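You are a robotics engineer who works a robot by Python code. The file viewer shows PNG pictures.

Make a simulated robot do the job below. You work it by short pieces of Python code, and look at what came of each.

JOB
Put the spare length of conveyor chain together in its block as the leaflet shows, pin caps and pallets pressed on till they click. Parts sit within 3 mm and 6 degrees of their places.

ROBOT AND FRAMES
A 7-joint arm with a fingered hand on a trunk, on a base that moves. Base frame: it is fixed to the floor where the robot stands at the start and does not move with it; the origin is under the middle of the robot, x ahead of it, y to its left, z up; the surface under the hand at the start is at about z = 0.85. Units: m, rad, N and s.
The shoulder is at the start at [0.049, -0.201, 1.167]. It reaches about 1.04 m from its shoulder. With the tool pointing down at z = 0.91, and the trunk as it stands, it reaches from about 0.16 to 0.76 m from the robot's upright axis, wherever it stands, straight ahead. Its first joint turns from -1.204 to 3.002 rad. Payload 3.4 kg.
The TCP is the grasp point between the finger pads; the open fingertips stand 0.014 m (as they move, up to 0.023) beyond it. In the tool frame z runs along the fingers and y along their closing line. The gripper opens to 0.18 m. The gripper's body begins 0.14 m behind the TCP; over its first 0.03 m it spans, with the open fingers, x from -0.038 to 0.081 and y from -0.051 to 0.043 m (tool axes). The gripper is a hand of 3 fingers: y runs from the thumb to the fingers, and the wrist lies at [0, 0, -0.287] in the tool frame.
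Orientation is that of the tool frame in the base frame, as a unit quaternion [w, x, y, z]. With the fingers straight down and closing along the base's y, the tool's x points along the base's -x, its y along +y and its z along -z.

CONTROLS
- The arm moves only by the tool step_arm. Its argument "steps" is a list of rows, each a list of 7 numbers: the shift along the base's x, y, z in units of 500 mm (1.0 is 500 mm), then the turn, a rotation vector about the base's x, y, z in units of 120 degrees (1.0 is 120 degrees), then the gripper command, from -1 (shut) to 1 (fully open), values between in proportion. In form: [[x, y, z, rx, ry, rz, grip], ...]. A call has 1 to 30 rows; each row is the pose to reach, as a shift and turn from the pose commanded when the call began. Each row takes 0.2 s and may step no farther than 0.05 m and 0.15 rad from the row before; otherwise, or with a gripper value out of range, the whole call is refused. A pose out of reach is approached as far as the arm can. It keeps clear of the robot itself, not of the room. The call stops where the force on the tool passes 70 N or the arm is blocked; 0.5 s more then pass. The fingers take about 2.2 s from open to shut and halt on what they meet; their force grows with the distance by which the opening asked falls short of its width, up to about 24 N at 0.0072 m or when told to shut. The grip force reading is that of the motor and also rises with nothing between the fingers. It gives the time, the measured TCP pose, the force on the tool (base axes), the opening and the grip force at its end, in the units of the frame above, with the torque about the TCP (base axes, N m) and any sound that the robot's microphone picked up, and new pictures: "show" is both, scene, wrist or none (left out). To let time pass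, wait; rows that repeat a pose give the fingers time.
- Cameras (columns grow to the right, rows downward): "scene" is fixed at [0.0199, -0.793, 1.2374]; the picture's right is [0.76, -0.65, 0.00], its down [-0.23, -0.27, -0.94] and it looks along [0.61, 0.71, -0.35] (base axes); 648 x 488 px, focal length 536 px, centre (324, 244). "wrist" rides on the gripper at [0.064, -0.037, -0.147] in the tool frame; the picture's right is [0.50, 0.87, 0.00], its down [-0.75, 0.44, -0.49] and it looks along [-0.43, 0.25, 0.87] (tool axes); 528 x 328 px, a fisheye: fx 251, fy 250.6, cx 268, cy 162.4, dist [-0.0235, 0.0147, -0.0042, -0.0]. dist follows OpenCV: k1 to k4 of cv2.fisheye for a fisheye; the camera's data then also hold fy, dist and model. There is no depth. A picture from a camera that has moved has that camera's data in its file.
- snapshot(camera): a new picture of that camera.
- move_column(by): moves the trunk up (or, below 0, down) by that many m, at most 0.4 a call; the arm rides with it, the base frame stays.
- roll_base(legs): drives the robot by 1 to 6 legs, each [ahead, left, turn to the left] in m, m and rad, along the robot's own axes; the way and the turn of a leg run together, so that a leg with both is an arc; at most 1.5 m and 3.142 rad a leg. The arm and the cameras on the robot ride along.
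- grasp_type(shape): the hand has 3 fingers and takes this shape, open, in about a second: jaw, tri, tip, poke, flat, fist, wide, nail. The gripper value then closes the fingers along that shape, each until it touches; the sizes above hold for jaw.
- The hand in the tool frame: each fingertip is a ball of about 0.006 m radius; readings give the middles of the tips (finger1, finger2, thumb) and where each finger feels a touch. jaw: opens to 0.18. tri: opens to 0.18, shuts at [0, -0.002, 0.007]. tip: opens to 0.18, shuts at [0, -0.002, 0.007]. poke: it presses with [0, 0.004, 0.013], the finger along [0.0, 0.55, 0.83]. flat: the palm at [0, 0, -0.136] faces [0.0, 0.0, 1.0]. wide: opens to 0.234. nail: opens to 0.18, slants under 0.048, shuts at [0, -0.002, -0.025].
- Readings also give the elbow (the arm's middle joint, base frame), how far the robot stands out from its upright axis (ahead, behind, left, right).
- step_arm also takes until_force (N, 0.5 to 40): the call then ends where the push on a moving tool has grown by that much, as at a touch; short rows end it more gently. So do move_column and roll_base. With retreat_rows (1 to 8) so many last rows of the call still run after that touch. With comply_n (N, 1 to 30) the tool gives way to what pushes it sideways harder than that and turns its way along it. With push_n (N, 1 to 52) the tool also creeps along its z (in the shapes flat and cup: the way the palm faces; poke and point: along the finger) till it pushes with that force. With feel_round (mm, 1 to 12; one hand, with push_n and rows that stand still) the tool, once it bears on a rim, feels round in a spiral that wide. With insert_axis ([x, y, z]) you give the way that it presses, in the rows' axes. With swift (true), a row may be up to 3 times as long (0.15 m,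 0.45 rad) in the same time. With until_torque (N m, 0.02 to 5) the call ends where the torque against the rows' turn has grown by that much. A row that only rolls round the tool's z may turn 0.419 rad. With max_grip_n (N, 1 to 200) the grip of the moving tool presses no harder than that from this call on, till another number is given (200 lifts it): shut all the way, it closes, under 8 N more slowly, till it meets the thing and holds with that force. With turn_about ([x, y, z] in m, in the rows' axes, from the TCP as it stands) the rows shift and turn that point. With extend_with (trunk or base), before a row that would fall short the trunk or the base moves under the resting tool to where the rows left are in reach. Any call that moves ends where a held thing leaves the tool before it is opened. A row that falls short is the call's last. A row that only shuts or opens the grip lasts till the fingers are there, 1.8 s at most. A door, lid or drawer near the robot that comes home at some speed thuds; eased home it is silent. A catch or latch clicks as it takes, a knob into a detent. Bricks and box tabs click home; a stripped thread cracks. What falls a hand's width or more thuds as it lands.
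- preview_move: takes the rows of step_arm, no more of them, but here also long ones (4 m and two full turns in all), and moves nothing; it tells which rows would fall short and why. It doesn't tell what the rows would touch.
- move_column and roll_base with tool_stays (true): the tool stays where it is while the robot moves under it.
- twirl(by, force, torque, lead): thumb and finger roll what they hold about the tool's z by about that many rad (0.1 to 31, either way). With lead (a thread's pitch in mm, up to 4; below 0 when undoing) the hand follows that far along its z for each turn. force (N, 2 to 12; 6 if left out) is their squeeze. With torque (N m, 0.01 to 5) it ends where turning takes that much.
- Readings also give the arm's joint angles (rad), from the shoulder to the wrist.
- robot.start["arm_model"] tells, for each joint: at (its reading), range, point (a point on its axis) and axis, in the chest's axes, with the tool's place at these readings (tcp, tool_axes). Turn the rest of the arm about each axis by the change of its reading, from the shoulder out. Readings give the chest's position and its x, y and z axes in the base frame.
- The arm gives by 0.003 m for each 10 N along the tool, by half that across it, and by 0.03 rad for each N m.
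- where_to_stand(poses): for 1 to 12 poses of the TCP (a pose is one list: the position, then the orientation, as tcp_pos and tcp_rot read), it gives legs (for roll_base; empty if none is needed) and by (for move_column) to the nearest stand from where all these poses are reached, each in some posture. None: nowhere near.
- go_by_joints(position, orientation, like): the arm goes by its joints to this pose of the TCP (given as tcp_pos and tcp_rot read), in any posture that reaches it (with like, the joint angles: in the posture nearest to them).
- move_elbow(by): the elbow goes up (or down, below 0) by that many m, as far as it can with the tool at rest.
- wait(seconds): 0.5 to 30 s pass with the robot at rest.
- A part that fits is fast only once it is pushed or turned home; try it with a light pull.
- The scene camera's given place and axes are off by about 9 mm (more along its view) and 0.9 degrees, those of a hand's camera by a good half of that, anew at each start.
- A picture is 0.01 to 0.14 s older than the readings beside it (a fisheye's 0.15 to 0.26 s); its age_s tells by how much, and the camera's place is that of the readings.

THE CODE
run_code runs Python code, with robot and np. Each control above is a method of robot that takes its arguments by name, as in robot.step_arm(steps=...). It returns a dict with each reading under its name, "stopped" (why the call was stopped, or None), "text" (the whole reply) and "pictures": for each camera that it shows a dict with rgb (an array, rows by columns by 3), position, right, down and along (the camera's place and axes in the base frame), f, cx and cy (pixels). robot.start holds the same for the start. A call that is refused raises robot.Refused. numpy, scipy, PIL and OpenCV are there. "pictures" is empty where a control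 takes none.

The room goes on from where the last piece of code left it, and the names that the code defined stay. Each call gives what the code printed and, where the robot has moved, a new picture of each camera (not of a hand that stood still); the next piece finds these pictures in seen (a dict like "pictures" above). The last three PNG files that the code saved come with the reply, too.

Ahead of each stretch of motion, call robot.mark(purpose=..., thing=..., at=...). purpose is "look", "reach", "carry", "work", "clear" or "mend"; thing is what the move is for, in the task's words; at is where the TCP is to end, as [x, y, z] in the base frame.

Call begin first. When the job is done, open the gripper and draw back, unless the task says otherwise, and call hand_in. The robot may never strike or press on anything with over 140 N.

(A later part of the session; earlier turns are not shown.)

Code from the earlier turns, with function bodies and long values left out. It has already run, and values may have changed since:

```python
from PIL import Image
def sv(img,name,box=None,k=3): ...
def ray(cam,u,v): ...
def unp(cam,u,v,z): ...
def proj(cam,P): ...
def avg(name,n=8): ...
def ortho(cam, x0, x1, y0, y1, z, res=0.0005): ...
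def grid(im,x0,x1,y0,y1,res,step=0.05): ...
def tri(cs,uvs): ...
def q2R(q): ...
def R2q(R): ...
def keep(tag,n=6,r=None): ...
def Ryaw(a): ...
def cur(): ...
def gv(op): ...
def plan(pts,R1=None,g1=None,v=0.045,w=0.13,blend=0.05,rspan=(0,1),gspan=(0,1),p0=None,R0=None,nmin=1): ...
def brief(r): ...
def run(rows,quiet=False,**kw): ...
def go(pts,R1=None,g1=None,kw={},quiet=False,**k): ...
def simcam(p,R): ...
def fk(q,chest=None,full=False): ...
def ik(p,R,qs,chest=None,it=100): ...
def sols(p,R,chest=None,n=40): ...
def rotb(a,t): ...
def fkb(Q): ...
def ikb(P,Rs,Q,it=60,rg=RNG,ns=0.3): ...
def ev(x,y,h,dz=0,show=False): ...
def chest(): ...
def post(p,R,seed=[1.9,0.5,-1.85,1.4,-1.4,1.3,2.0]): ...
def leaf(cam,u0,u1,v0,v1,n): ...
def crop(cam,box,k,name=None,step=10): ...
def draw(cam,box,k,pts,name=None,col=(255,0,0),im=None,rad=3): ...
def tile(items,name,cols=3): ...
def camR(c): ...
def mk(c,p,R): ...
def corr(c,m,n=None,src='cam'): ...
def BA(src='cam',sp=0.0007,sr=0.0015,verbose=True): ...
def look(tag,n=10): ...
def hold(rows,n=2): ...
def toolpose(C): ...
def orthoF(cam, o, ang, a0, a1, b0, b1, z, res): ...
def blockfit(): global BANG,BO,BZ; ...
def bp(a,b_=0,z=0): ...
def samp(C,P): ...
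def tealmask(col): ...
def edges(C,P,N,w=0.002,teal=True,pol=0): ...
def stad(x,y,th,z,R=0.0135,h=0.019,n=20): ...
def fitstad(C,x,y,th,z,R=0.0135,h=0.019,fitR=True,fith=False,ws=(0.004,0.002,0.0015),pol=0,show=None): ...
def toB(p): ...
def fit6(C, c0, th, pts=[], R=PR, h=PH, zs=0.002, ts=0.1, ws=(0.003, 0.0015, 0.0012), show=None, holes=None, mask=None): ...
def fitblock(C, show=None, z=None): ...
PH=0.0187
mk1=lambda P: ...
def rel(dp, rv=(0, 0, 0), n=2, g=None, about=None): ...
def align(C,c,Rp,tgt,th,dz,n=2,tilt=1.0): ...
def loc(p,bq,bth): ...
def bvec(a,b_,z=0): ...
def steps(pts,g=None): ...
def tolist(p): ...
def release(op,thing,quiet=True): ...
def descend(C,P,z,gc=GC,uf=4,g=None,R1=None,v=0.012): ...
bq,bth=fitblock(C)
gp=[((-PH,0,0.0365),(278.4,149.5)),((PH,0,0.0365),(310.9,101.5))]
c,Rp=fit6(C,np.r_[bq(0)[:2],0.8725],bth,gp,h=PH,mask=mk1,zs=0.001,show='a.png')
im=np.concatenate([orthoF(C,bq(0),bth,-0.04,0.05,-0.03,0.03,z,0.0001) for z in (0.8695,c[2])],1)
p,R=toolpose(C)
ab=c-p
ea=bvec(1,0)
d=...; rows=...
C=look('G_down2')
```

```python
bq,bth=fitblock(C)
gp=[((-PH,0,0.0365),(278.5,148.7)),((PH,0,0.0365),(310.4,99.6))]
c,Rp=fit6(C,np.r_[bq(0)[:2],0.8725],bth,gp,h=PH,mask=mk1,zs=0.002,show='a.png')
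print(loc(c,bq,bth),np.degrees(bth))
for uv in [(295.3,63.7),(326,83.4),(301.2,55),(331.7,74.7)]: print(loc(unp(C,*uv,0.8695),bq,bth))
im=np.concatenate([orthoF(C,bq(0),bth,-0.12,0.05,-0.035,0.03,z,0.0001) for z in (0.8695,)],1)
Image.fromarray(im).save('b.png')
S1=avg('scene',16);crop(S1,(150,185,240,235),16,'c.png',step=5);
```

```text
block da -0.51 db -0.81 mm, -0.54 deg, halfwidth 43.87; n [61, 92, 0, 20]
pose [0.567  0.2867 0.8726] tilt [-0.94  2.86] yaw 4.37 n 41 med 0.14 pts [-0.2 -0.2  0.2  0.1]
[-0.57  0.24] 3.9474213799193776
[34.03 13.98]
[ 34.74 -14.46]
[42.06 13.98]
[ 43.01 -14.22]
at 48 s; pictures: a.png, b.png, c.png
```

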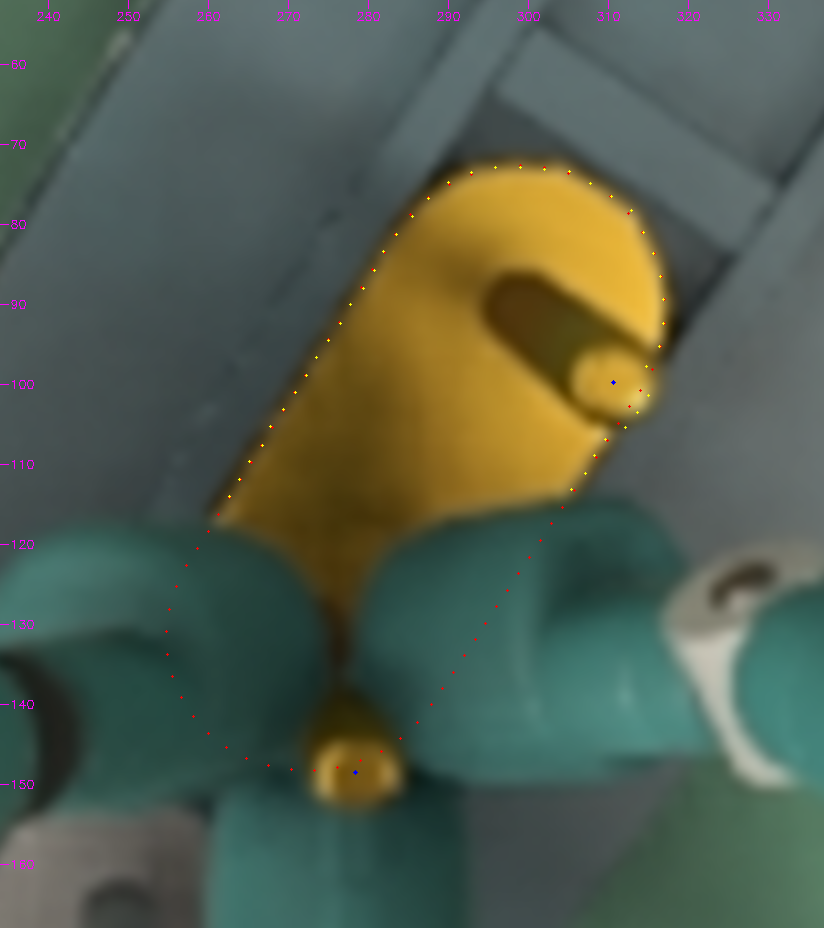

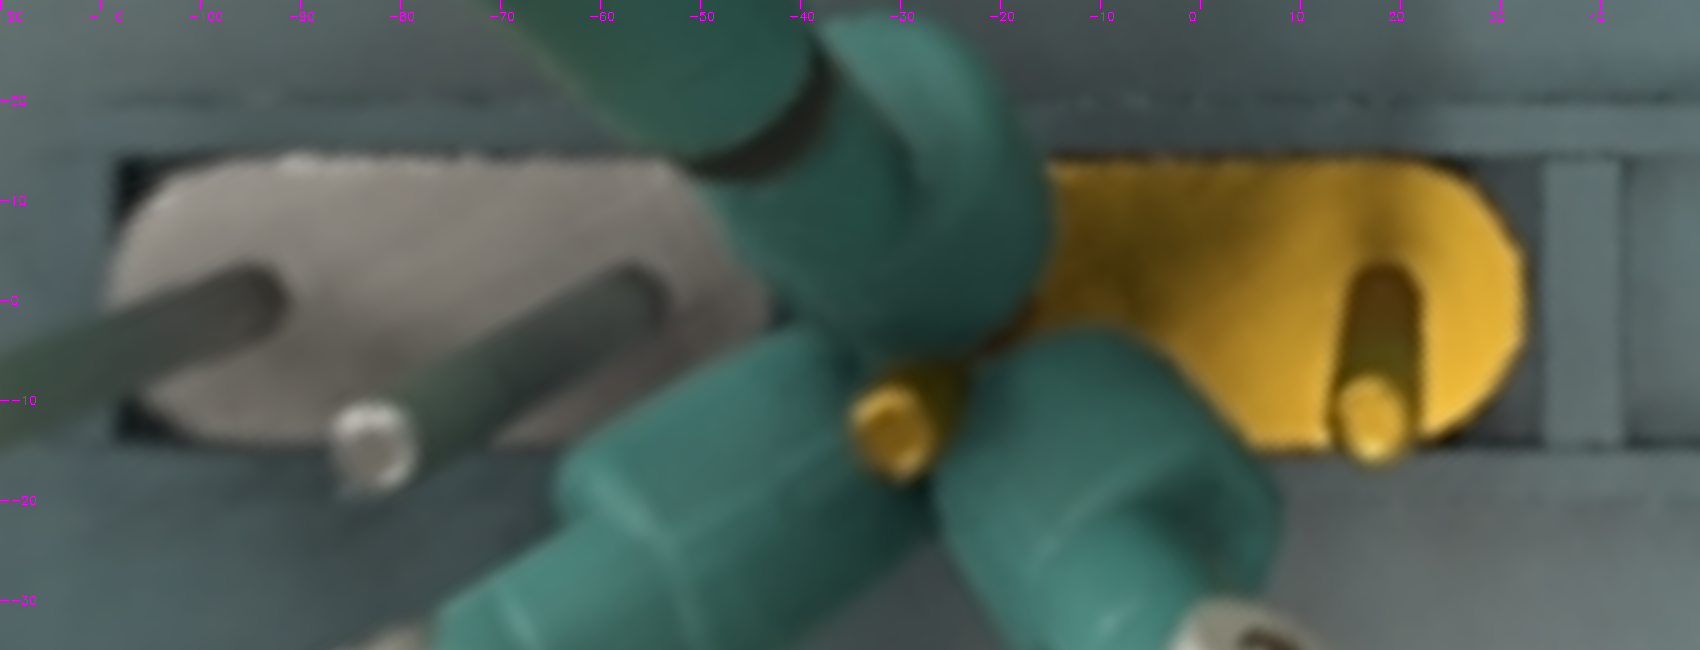

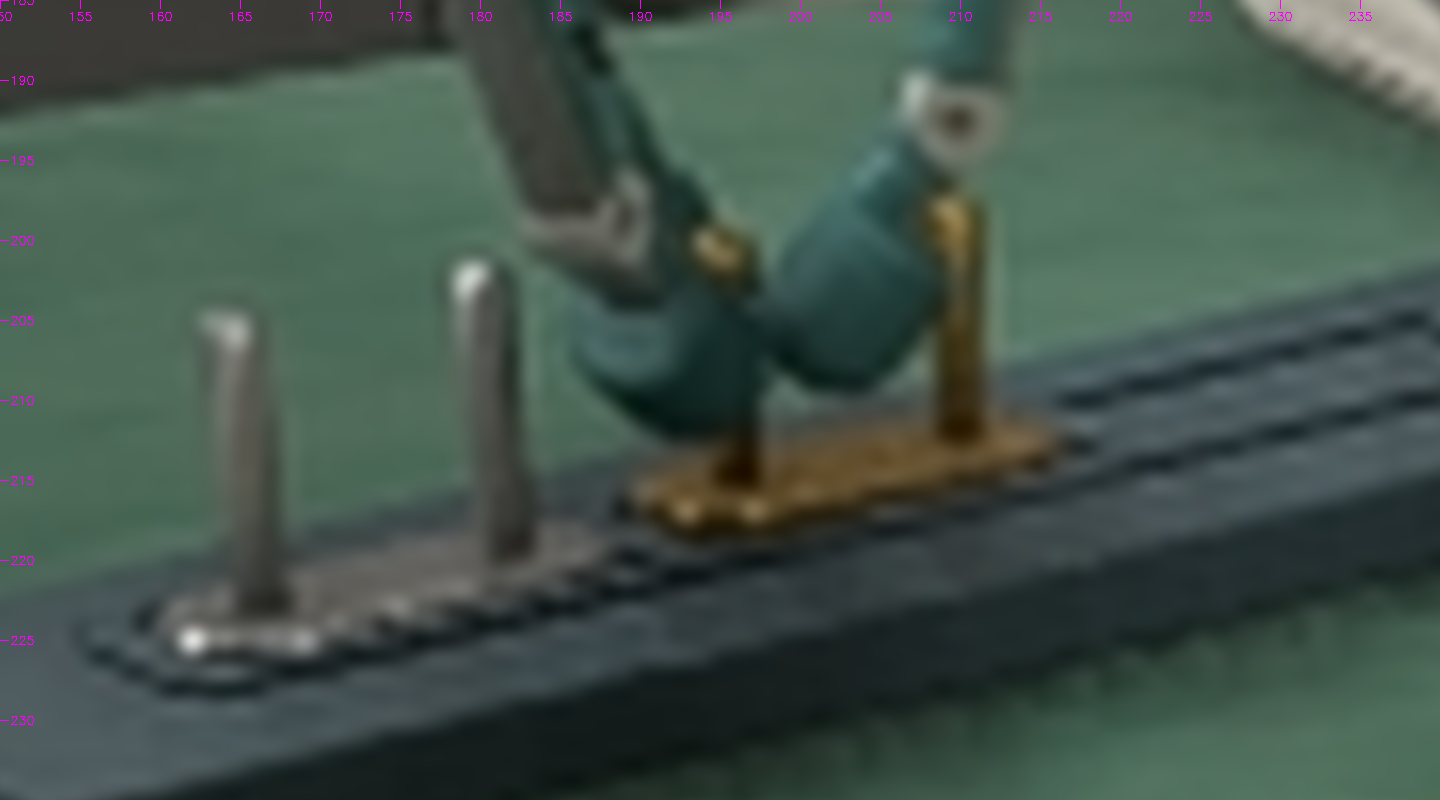

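```python
p,R=toolpose(C);ab=c+bvec(0.03,0)-p
eb=bvec(0,1)
rows=[]
for d,pit in [(bvec(0.001,0,0.0003),0),(bvec(0.0017,0,0.0002),-0.005),(bvec(0.0017,0,0),-0.025),(bvec(0.0016,0,-0.001),-0.04),(bvec(0.0016,0,-0.0025),-0.04),(bvec(0.0016,0,-0.004),-0.04)]:
    rows+=rel(d,eb*pit,1,about=ab)
r=run(rows,until_force=3)
C=look('G_down3'); crop(C,(200,20,350,170),7,'a.png');print(toolpose(C)[0])
S1=avg('scene',16);crop(S1,(150,185,240,235),16,'c.png',step=5);
```

```text
{'time': 49.3, 'stopped': "stopped in row 5: the force on the tool changed by as much as was asked; the commanded pose now lies on the row's line, as far along as the tool got", 'tcp_pos': [0.5468, 0.2859, 0.9038], 'tcp_rot': [0.012, 0.997, 0.055, 0.044], 'ft_force': [0.5, -0.4, 1.6], 'ft_torque': [0.0, 0.02, -0.02], 'opening': 0.0061, 'finger_force': 15.9}
   fingertips: [[0.0073, 0.005, 0.0059], [-0.0053, 0.0054, 0.0062], [0.0004, -0.0063, 0.0059]]
   touch: [[0.0036, 0.0034, 0.0061], [-0.0021, 0.0031, 0.006], [0.0009, -0.0027, 0.0062]]
   joint angles: [1.78, 0.106, -1.637, 1.56, -1.55, 1.531, -0.232]
   joints allow a turn about the tool's z of: [3.316, -2.618]
   stopped in row 5: the force on the tool changed by as much as was asked; the commanded pose now lies on the row's line, as far along as the tool got
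[0.5469 0.2867 0.9048]
at 49 s; pictures: scene, wrist, a.png, c.png
```

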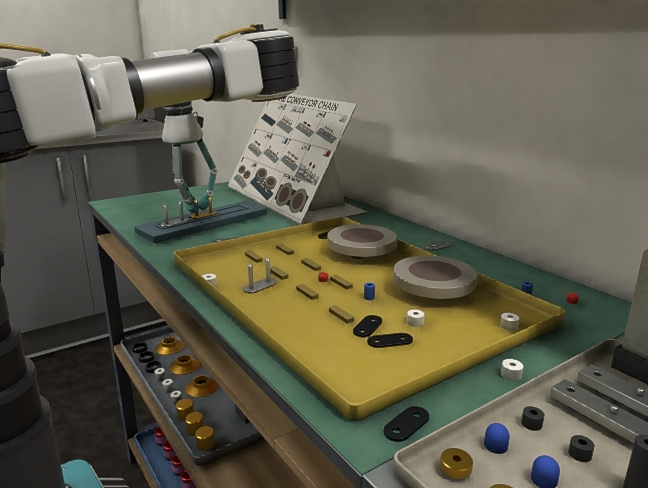

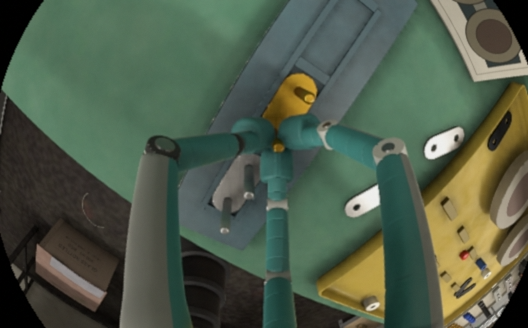

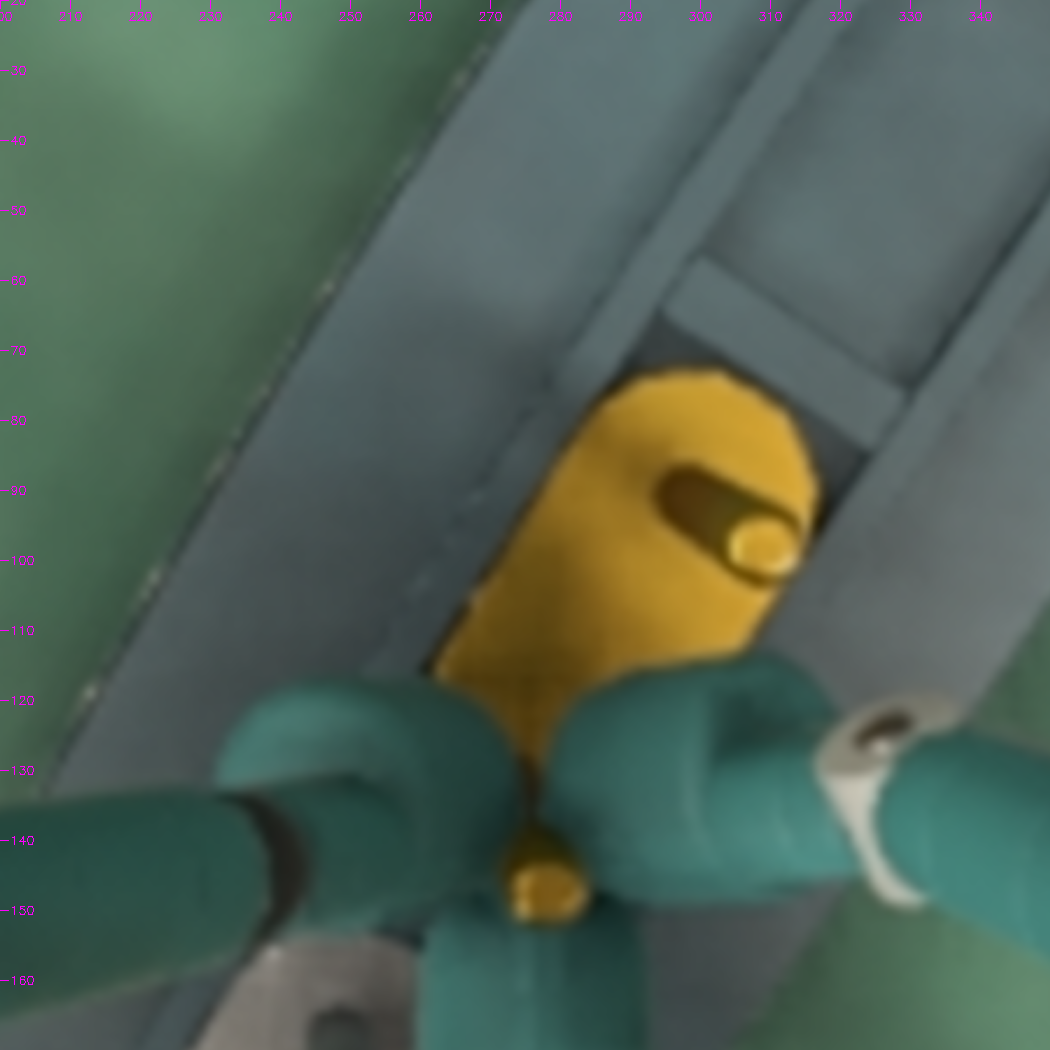

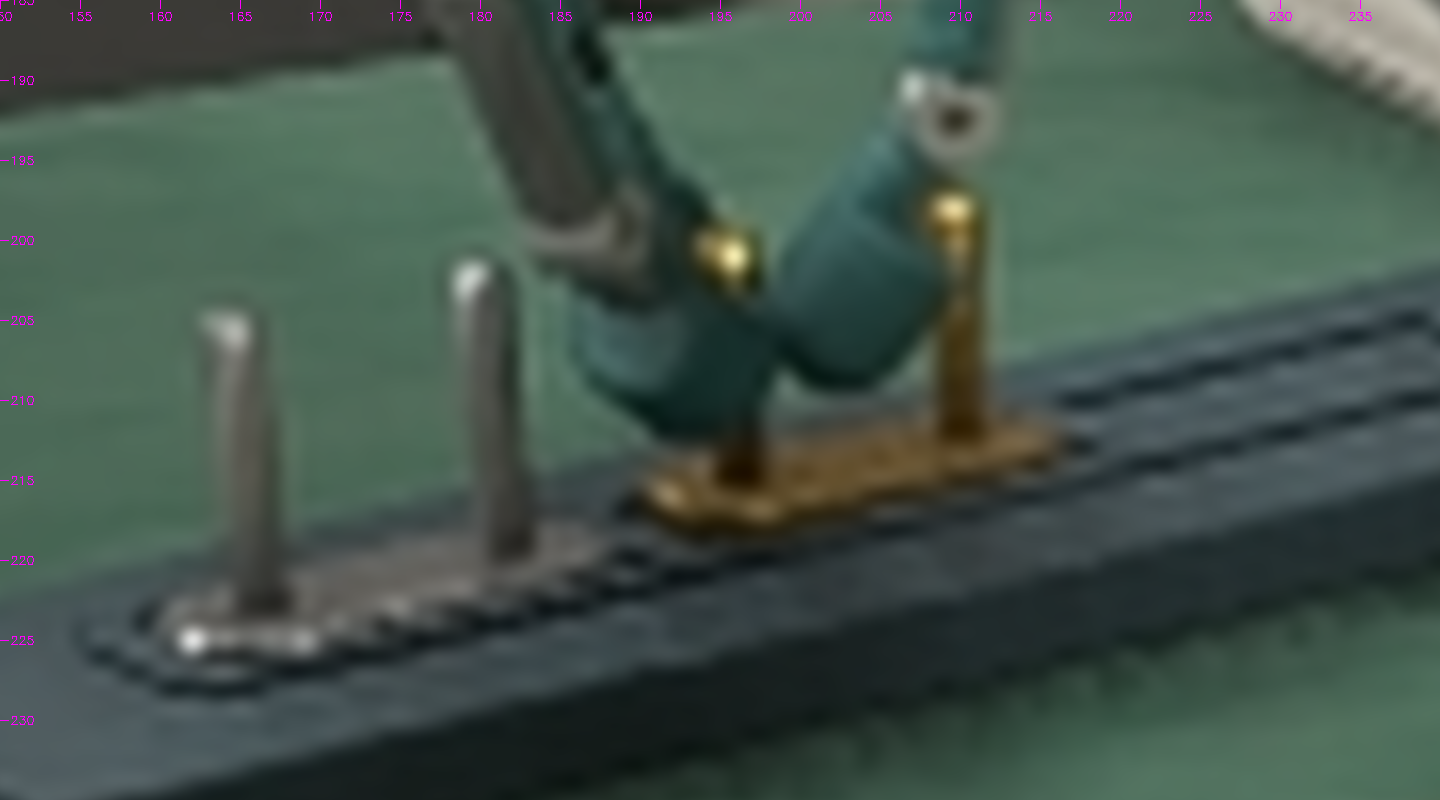

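```python
bq,bth=fitblock(C)
gp=[((-PH,0,0.0365),(278.6,147.2)),((PH,0,0.0365),(309,97.9))]
c,Rp=fit6(C,np.r_[bq(0)[:2],0.8725],bth,gp,h=PH,mask=mk1,zs=0.002,show='a.png')
print(loc(c,bq,bth),np.degrees(bth))
for uv in [(294.4,64.5),(324.6,84.4),(300.2,56),(330,75.8)]: print(loc(unp(C,*uv,0.8695),bq,bth))
im=np.concatenate([orthoF(C,bq(0),bth,-0.12,0.05,-0.035,0.03,z,0.0001) for z in (0.8695,)],1)
Image.fromarray(im).save('b.png')
```

```text
block da -1.57 db -0.97 mm, -0.52 deg, halfwidth 43.98; n [59, 91, 0, 19]
pose [0.5664 0.2863 0.8719] tilt [-1.69  2.37] yaw 4.97 n 41 med 0.10 pts [-0.4 -0.1  0.4  0.1]
[-0.17 -0.01] 3.9655882920715504
[34.26 13.95]
[ 34.55 -14.52]
[42.24 13.87]
[ 42.72 -14.22]
at 49 s; pictures: a.png, b.png
```

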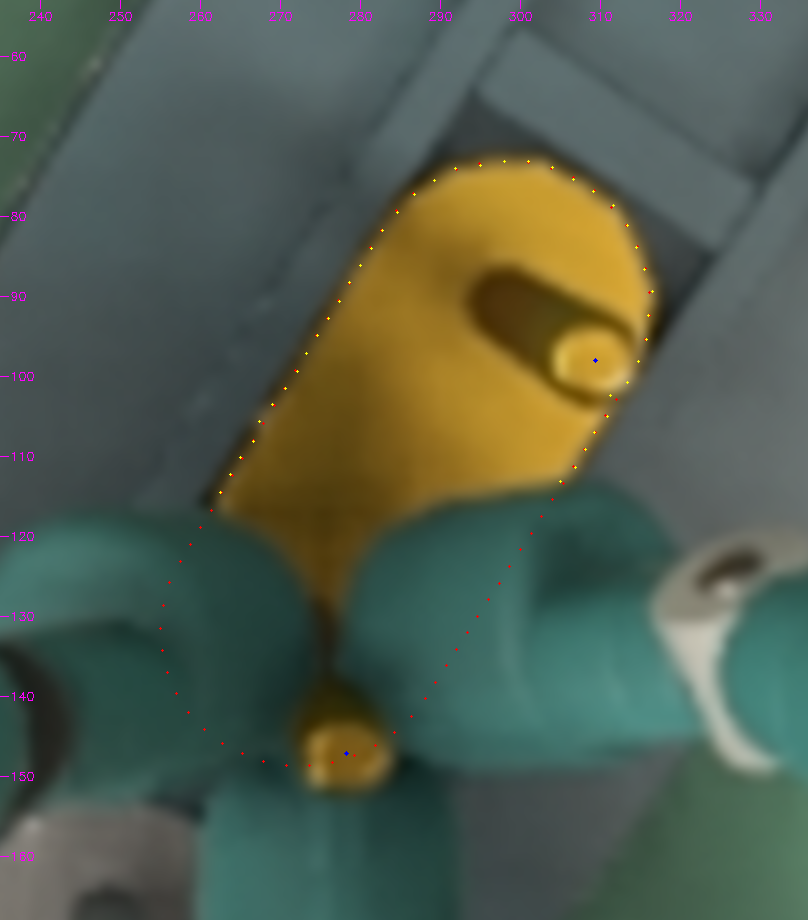

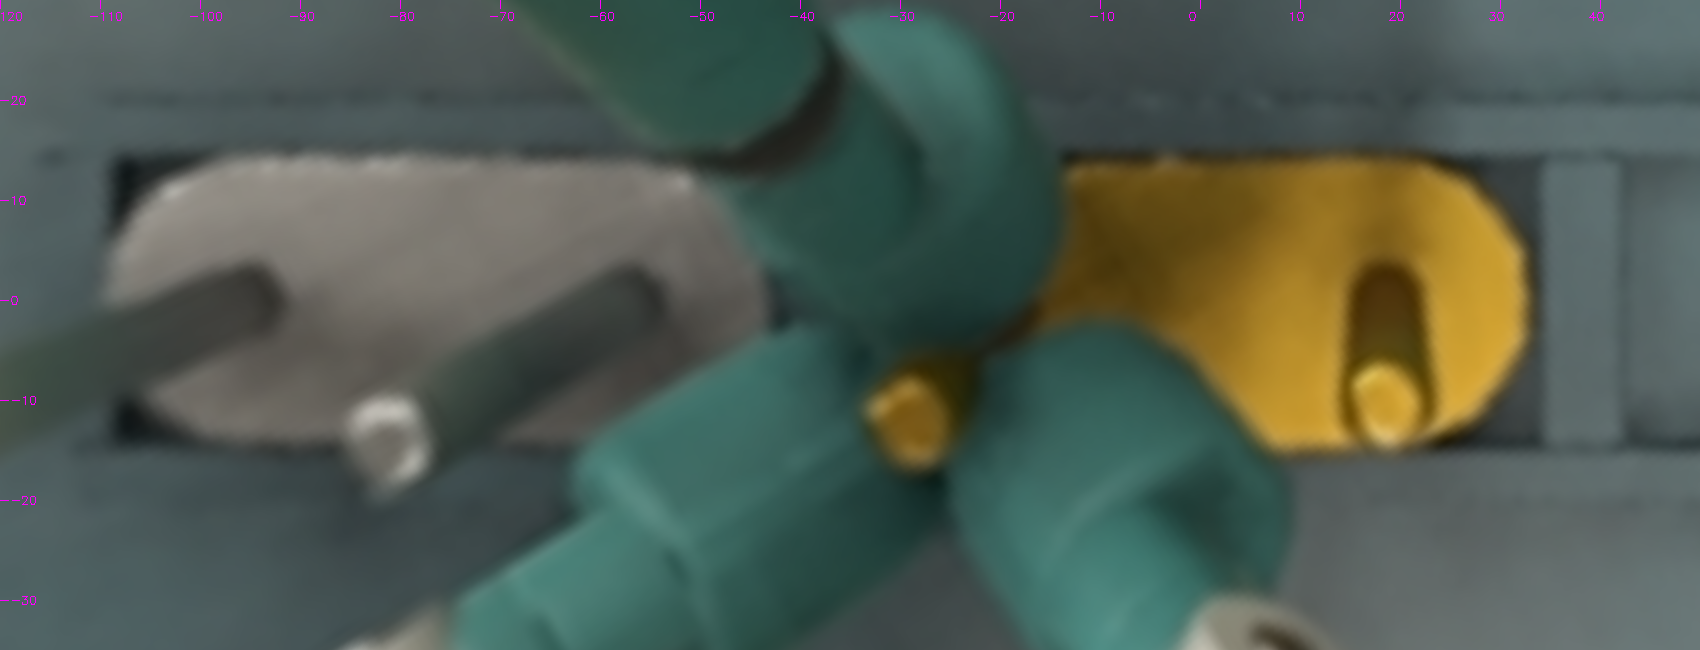

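```python
rows=steps([np.r_[bvec(0.0003,0.0003,0.0009),0,0,0],np.r_[bvec(0.0012,0.001,0.0009),0,0,-0.012],np.r_[bvec(0.0013,0.0011,0.0),0,0,-0.012],np.r_[bvec(0.0013,0.0011,-0.0012),0,0,-0.012],np.r_[bvec(0.0011,0.001,-0.0025),0,0,-0.012],np.r_[bvec(0.001,0.001,-0.004),0,0,-0.012],np.r_[bvec(0.001,0.001,-0.0055),0,0,-0.012]])
r=run(rows,until_force=3)
C=look('G_down4'); crop(C,(200,20,350,170),7,'a.png');print(toolpose(C)[0])
S1=avg('scene',16);crop(S1,(150,185,240,235),16,'c.png',step=5);
```

```text
{'time': 51.3, 'stopped': "stopped in row 7: the force on the tool changed by as much as was asked; the commanded pose now lies on the row's line, as far along as the tool got", 'tcp_pos': [0.5476, 0.287, 0.9034], 'tcp_rot': [0.011, 0.997, 0.05, 0.049], 'ft_force': [0.8, -0.2, 1.0], 'ft_torque': [0.0, 0.0, 0.01], 'opening': 0.0064, 'finger_force': 15.9}
   fingertips: [[0.0073, 0.005, 0.0059], [-0.0053, 0.0054, 0.0062], [-0.0007, -0.0073, 0.0055]]
   touch: [[0.0039, 0.0033, 0.0061], [-0.0034, 0.0026, 0.0062], [0.0006, -0.0035, 0.0053]]
   joint angles: [1.78, 0.106, -1.639, 1.567, -1.559, 1.524, -0.215]
   joints allow a turn about the tool's z of: [3.142, -2.618]
   stopped in row 7: the force on the tool changed by as much as was asked; the commanded pose now lies on the row's line, as far along as the tool got
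[0.5478 0.2868 0.9031]
at 51 s; pictures: scene, wrist, a.png, c.png
```

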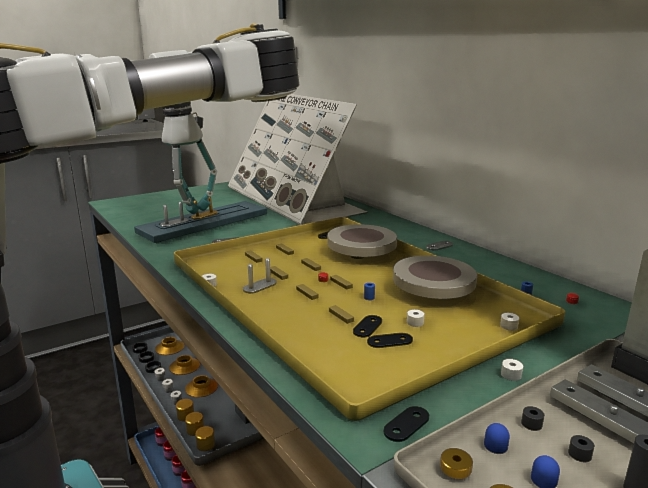

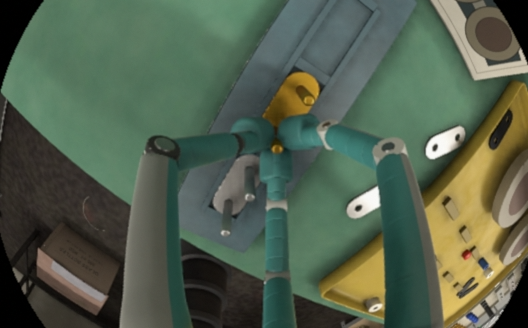

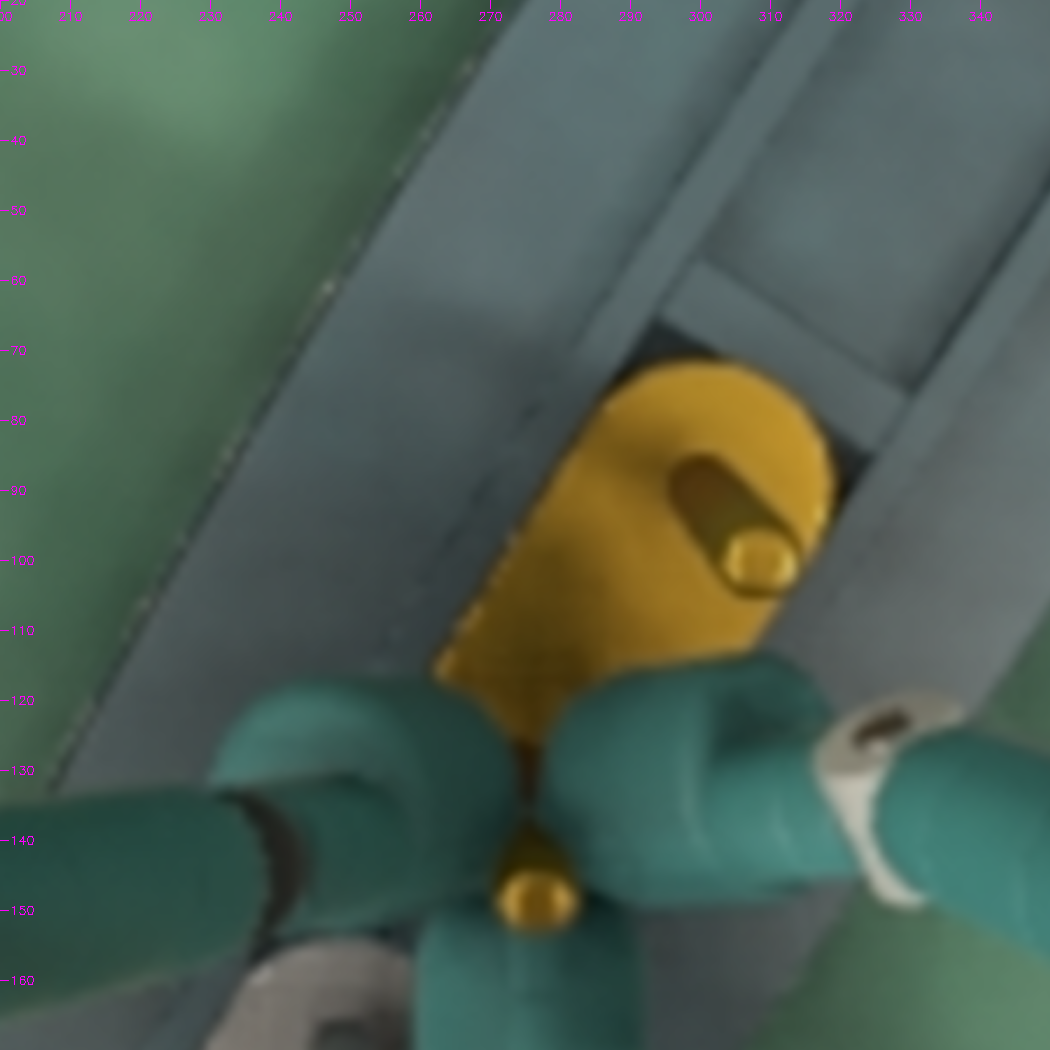

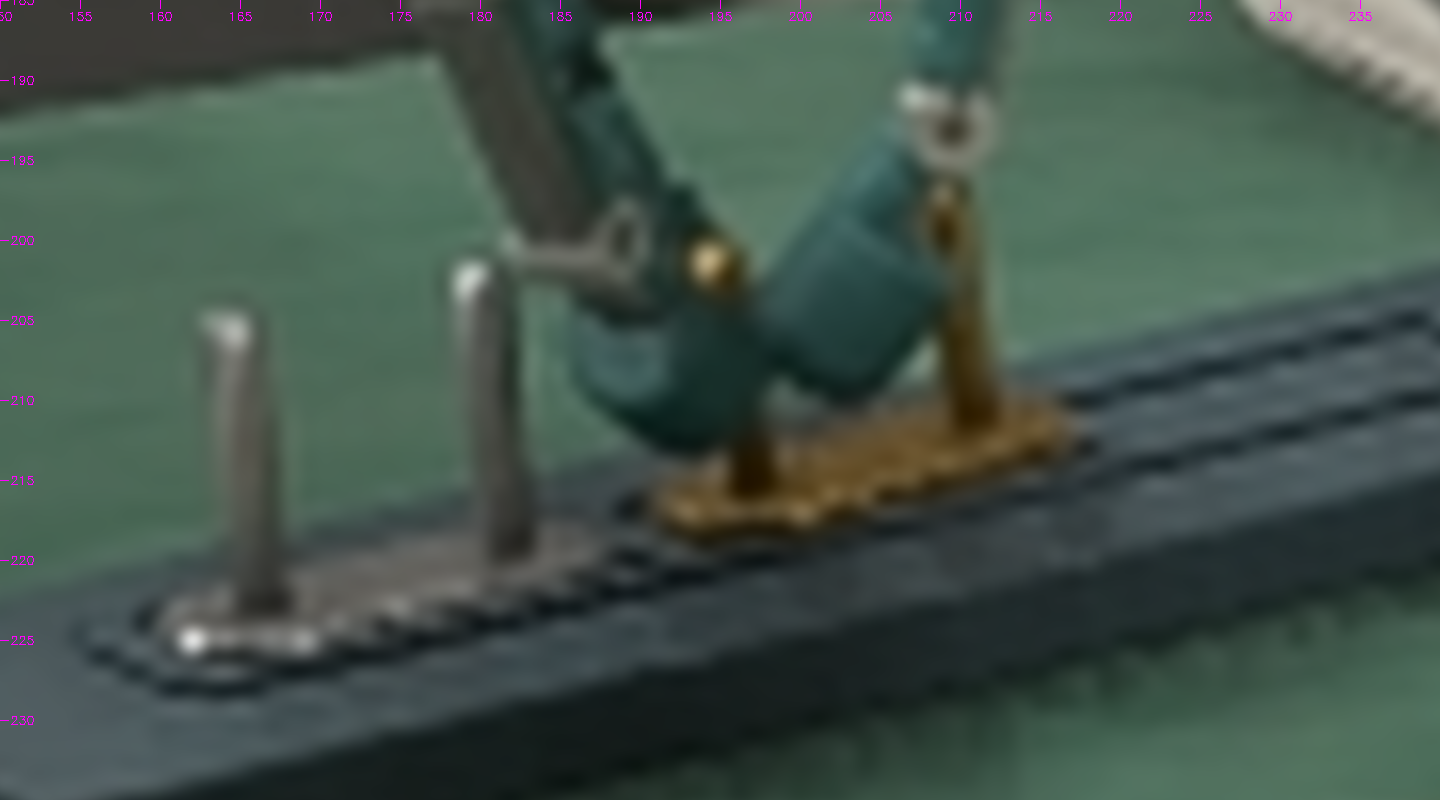

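```python
bq,bth=fitblock(C)
gp=[((-PH,0,0.0365),(276.8,148.6)),((PH,0,0.0365),(308.6,99.8))]
c,Rp=fit6(C,np.r_[bq(0)[:2],0.872],bth,gp,h=PH,mask=mk1,zs=0.002,show='a.png')
print(loc(c,bq,bth),np.degrees(bth))
for uv in [(294,65),(324.6,84.8),(300.2,56.4),(330,76)]: print(loc(unp(C,*uv,0.8695),bq,bth))
im=np.concatenate([orthoF(C,bq(0),bth,-0.12,0.05,-0.035,0.03,z,0.0001) for z in (0.8695,)],1)
Image.fromarray(im).save('b.png')
```

```text
block da -1.07 db -1.14 mm, -0.41 deg, halfwidth 43.97; n [61, 92, 0, 17]
pose [0.5691 0.2867 0.8725] tilt [-1.89 -2.28] yaw 4.40 n 41 med 0.13 pts [-0.2 -0.2  0.3  0.2]
[2.01 0.41] 4.083801821088261
[34.45 14.06]
[ 34.66 -14.43]
[42.6  13.67]
[ 42.91 -14.15]
at 51 s; pictures: a.png, b.png
```

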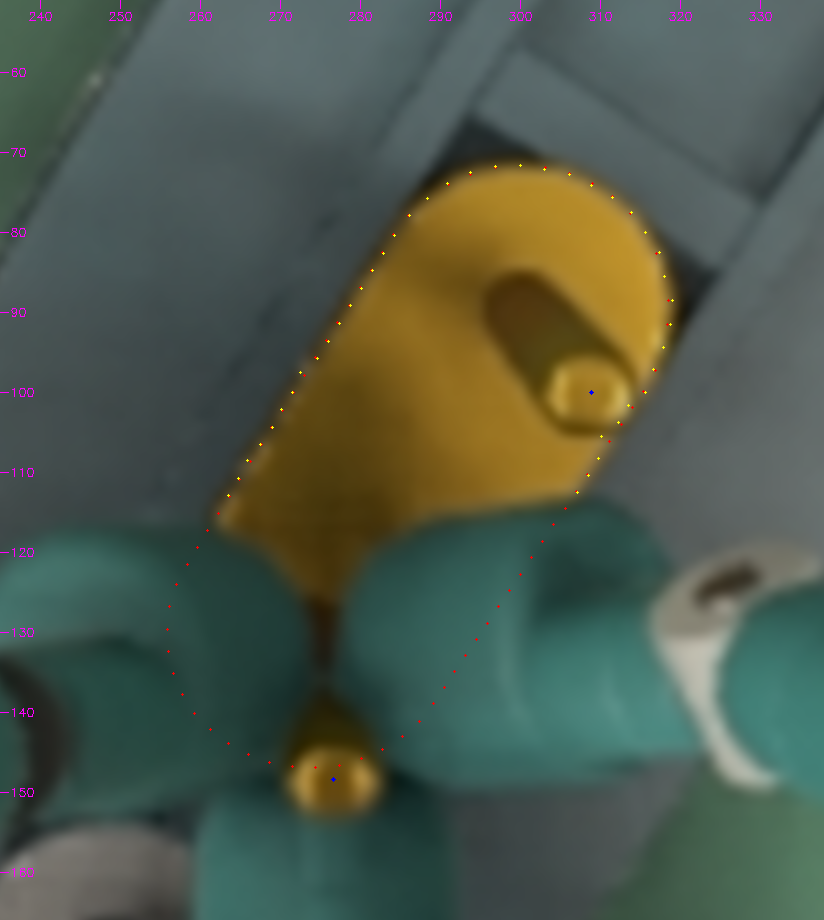

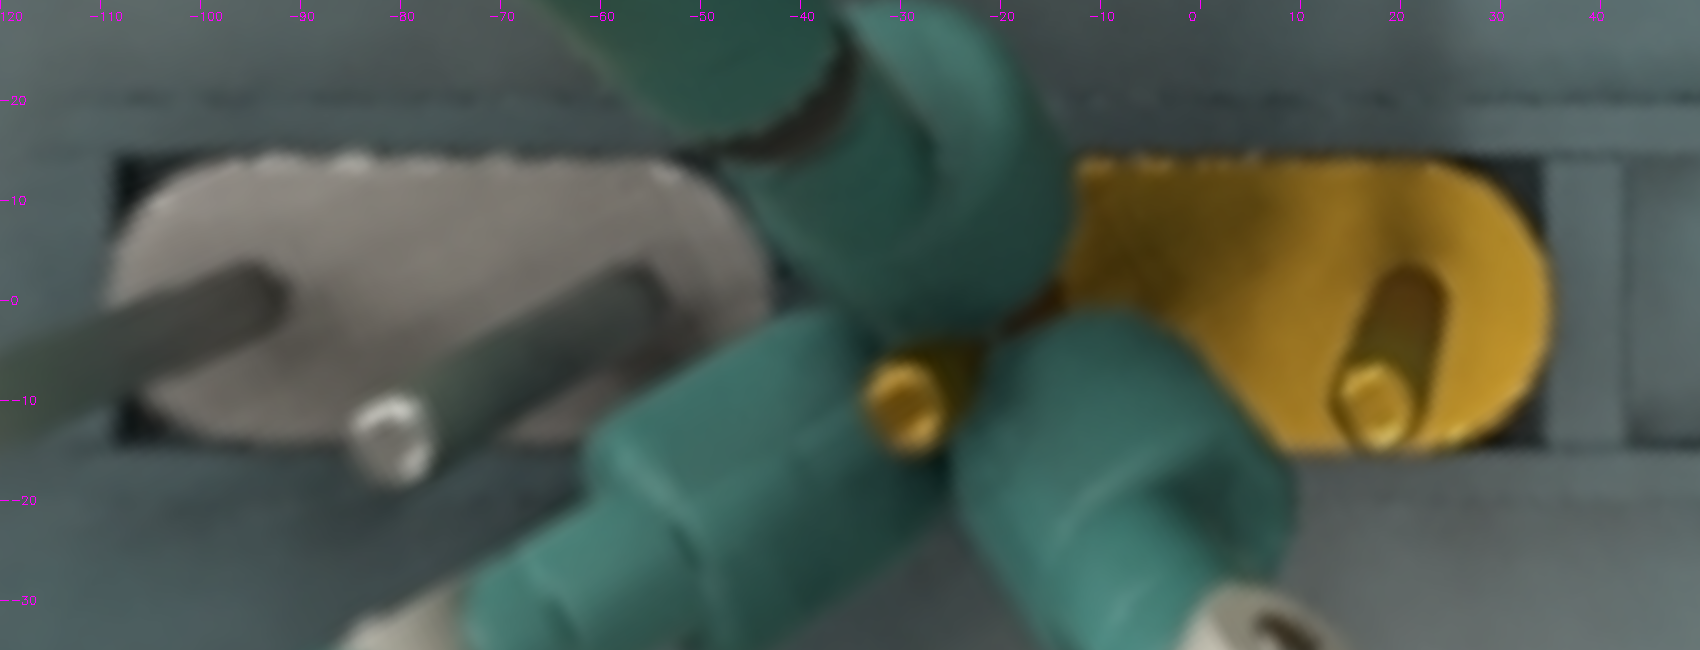

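```python
p,R=toolpose(C);ab=c+bvec(-0.02,0,-0.003)-p
rows=[]
for d,f in [(bvec(-0.0008,0,0.0003),0),(bvec(-0.0014,-0.0002,0.0003),0.3),(bvec(-0.0014,-0.0003,0),0.7),(bvec(-0.0013,-0.0003,-0.001),1),(bvec(-0.0012,-0.0003,-0.0022),1),(bvec(-0.0012,-0.0003,-0.0035),1),(bvec(-0.0012,-0.0003,-0.005),1)]:
    rows+=rel(d,(eb*0.04+ea*0.02)*f,1,about=ab)
r=run(rows,until_force=3)
C=look('G_down5'); crop(C,(200,20,350,170),7,'a.png');print(toolpose(C)[0])
S1=avg('scene',16);crop(S1,(150,185,240,235),16,'c.png',step=5);
```

```text
{'time': 53.1, 'stopped': "stopped in row 7: the force on the tool changed by as much as was asked; the commanded pose now lies on the row's line, as far along as the tool got", 'tcp_pos': [0.5479, 0.2865, 0.9021], 'tcp_rot': [0.005, 0.998, 0.05, 0.029], 'ft_force': [0.5, -0.2, 0.7], 'ft_torque': [0.01, -0.01, -0.02], 'opening': 0.0066, 'finger_force': 15.8}
   fingertips: [[0.0076, 0.0046, 0.0061], [-0.0059, 0.0039, 0.0057], [-0.0007, -0.0073, 0.0055]]
   touch: [[0.0041, 0.0018, 0.0059], [-0.0036, 0.0035, 0.0059], [0.0016, -0.0023, 0.005]]
   joint angles: [1.766, 0.117, -1.628, 1.545, -1.532, 1.527, -0.248]
   joints allow a turn about the tool's z of: [3.316, -2.618]
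   stopped in row 7: the force on the tool changed by as much as was asked; the commanded pose now lies on the row's line, as far along as the tool got
[0.5476 0.287  0.9037]
at 53 s; pictures: scene, wrist, a.png, c.png
```

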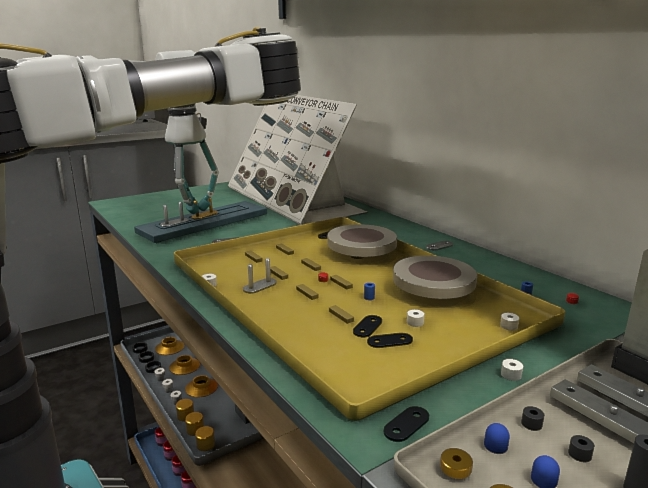

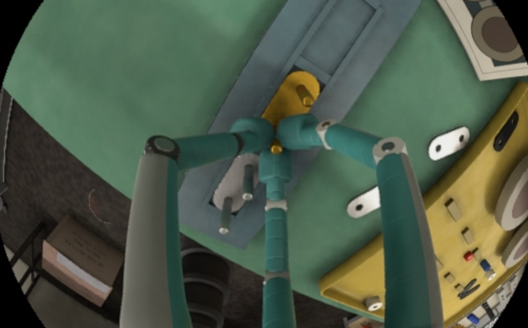

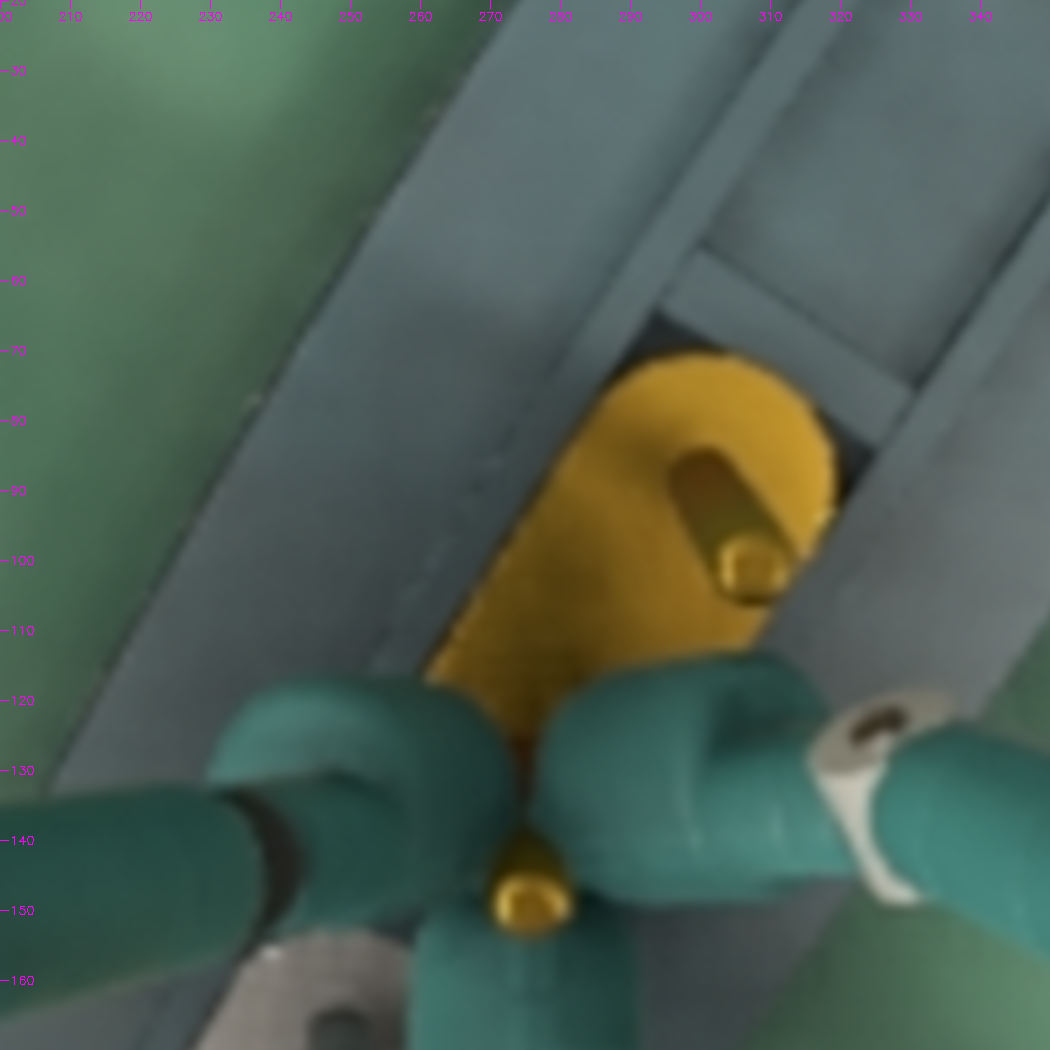

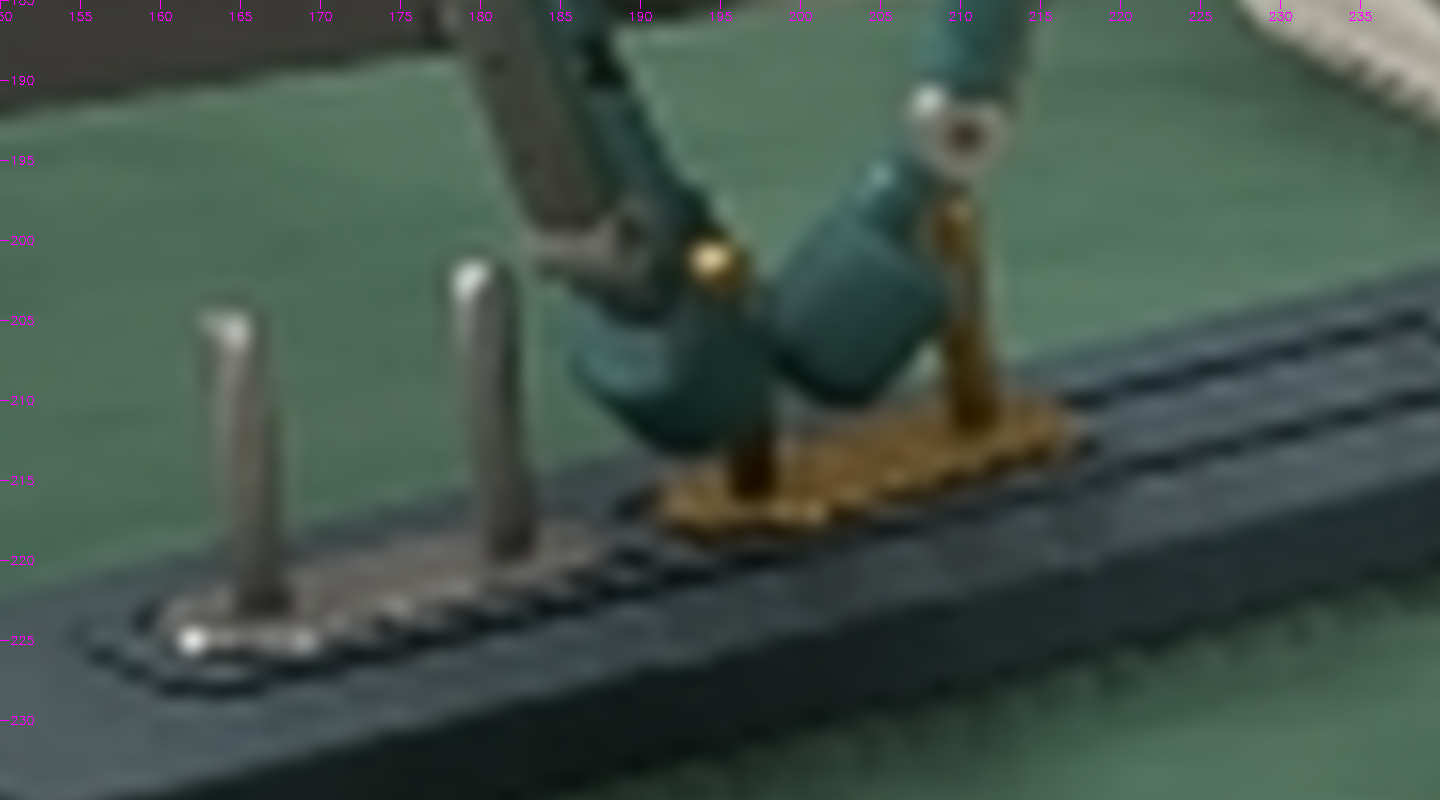

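```python
r=run(hold(steps([bvec(-0.001,0,0.0003),bvec(-0.002,-0.0002,0.0003),bvec(-0.002,-0.0002,0)])))
C=look('G_down6'); crop(C,(200,20,350,170),7,'a.png');print(toolpose(C)[0])
S1=avg('scene',16);crop(S1,(150,185,240,235),16,'c.png',step=5);
```

```text
{'time': 54.8, 'stopped': None, 'tcp_pos': [0.5457, 0.2857, 0.9022], 'tcp_rot': [0.006, 0.998, 0.05, 0.03], 'ft_force': [-0.6, -0.3, -0.6], 'ft_torque': [0.01, 0.01, -0.01], 'opening': 0.0062, 'finger_force': 16.0}
   mean force: [0.19, 0.2, -0.58]
   fingertips: [[0.0076, 0.0046, 0.0061], [-0.0059, 0.0039, 0.0057], [-0.0007, -0.0073, 0.0055]]
   touch: [[0.0035, 0.0027, 0.0052], [-0.002, 0.0026, 0.0061], [0.0018, -0.0042, 0.0069]]
   joint angles: [1.766, 0.119, -1.628, 1.548, -1.531, 1.527, -0.246]
   joints allow a turn about the tool's z of: [3.316, -2.618]
[0.5467 0.2871 0.9037]
at 55 s; pictures: scene, wrist, a.png, c.png
```

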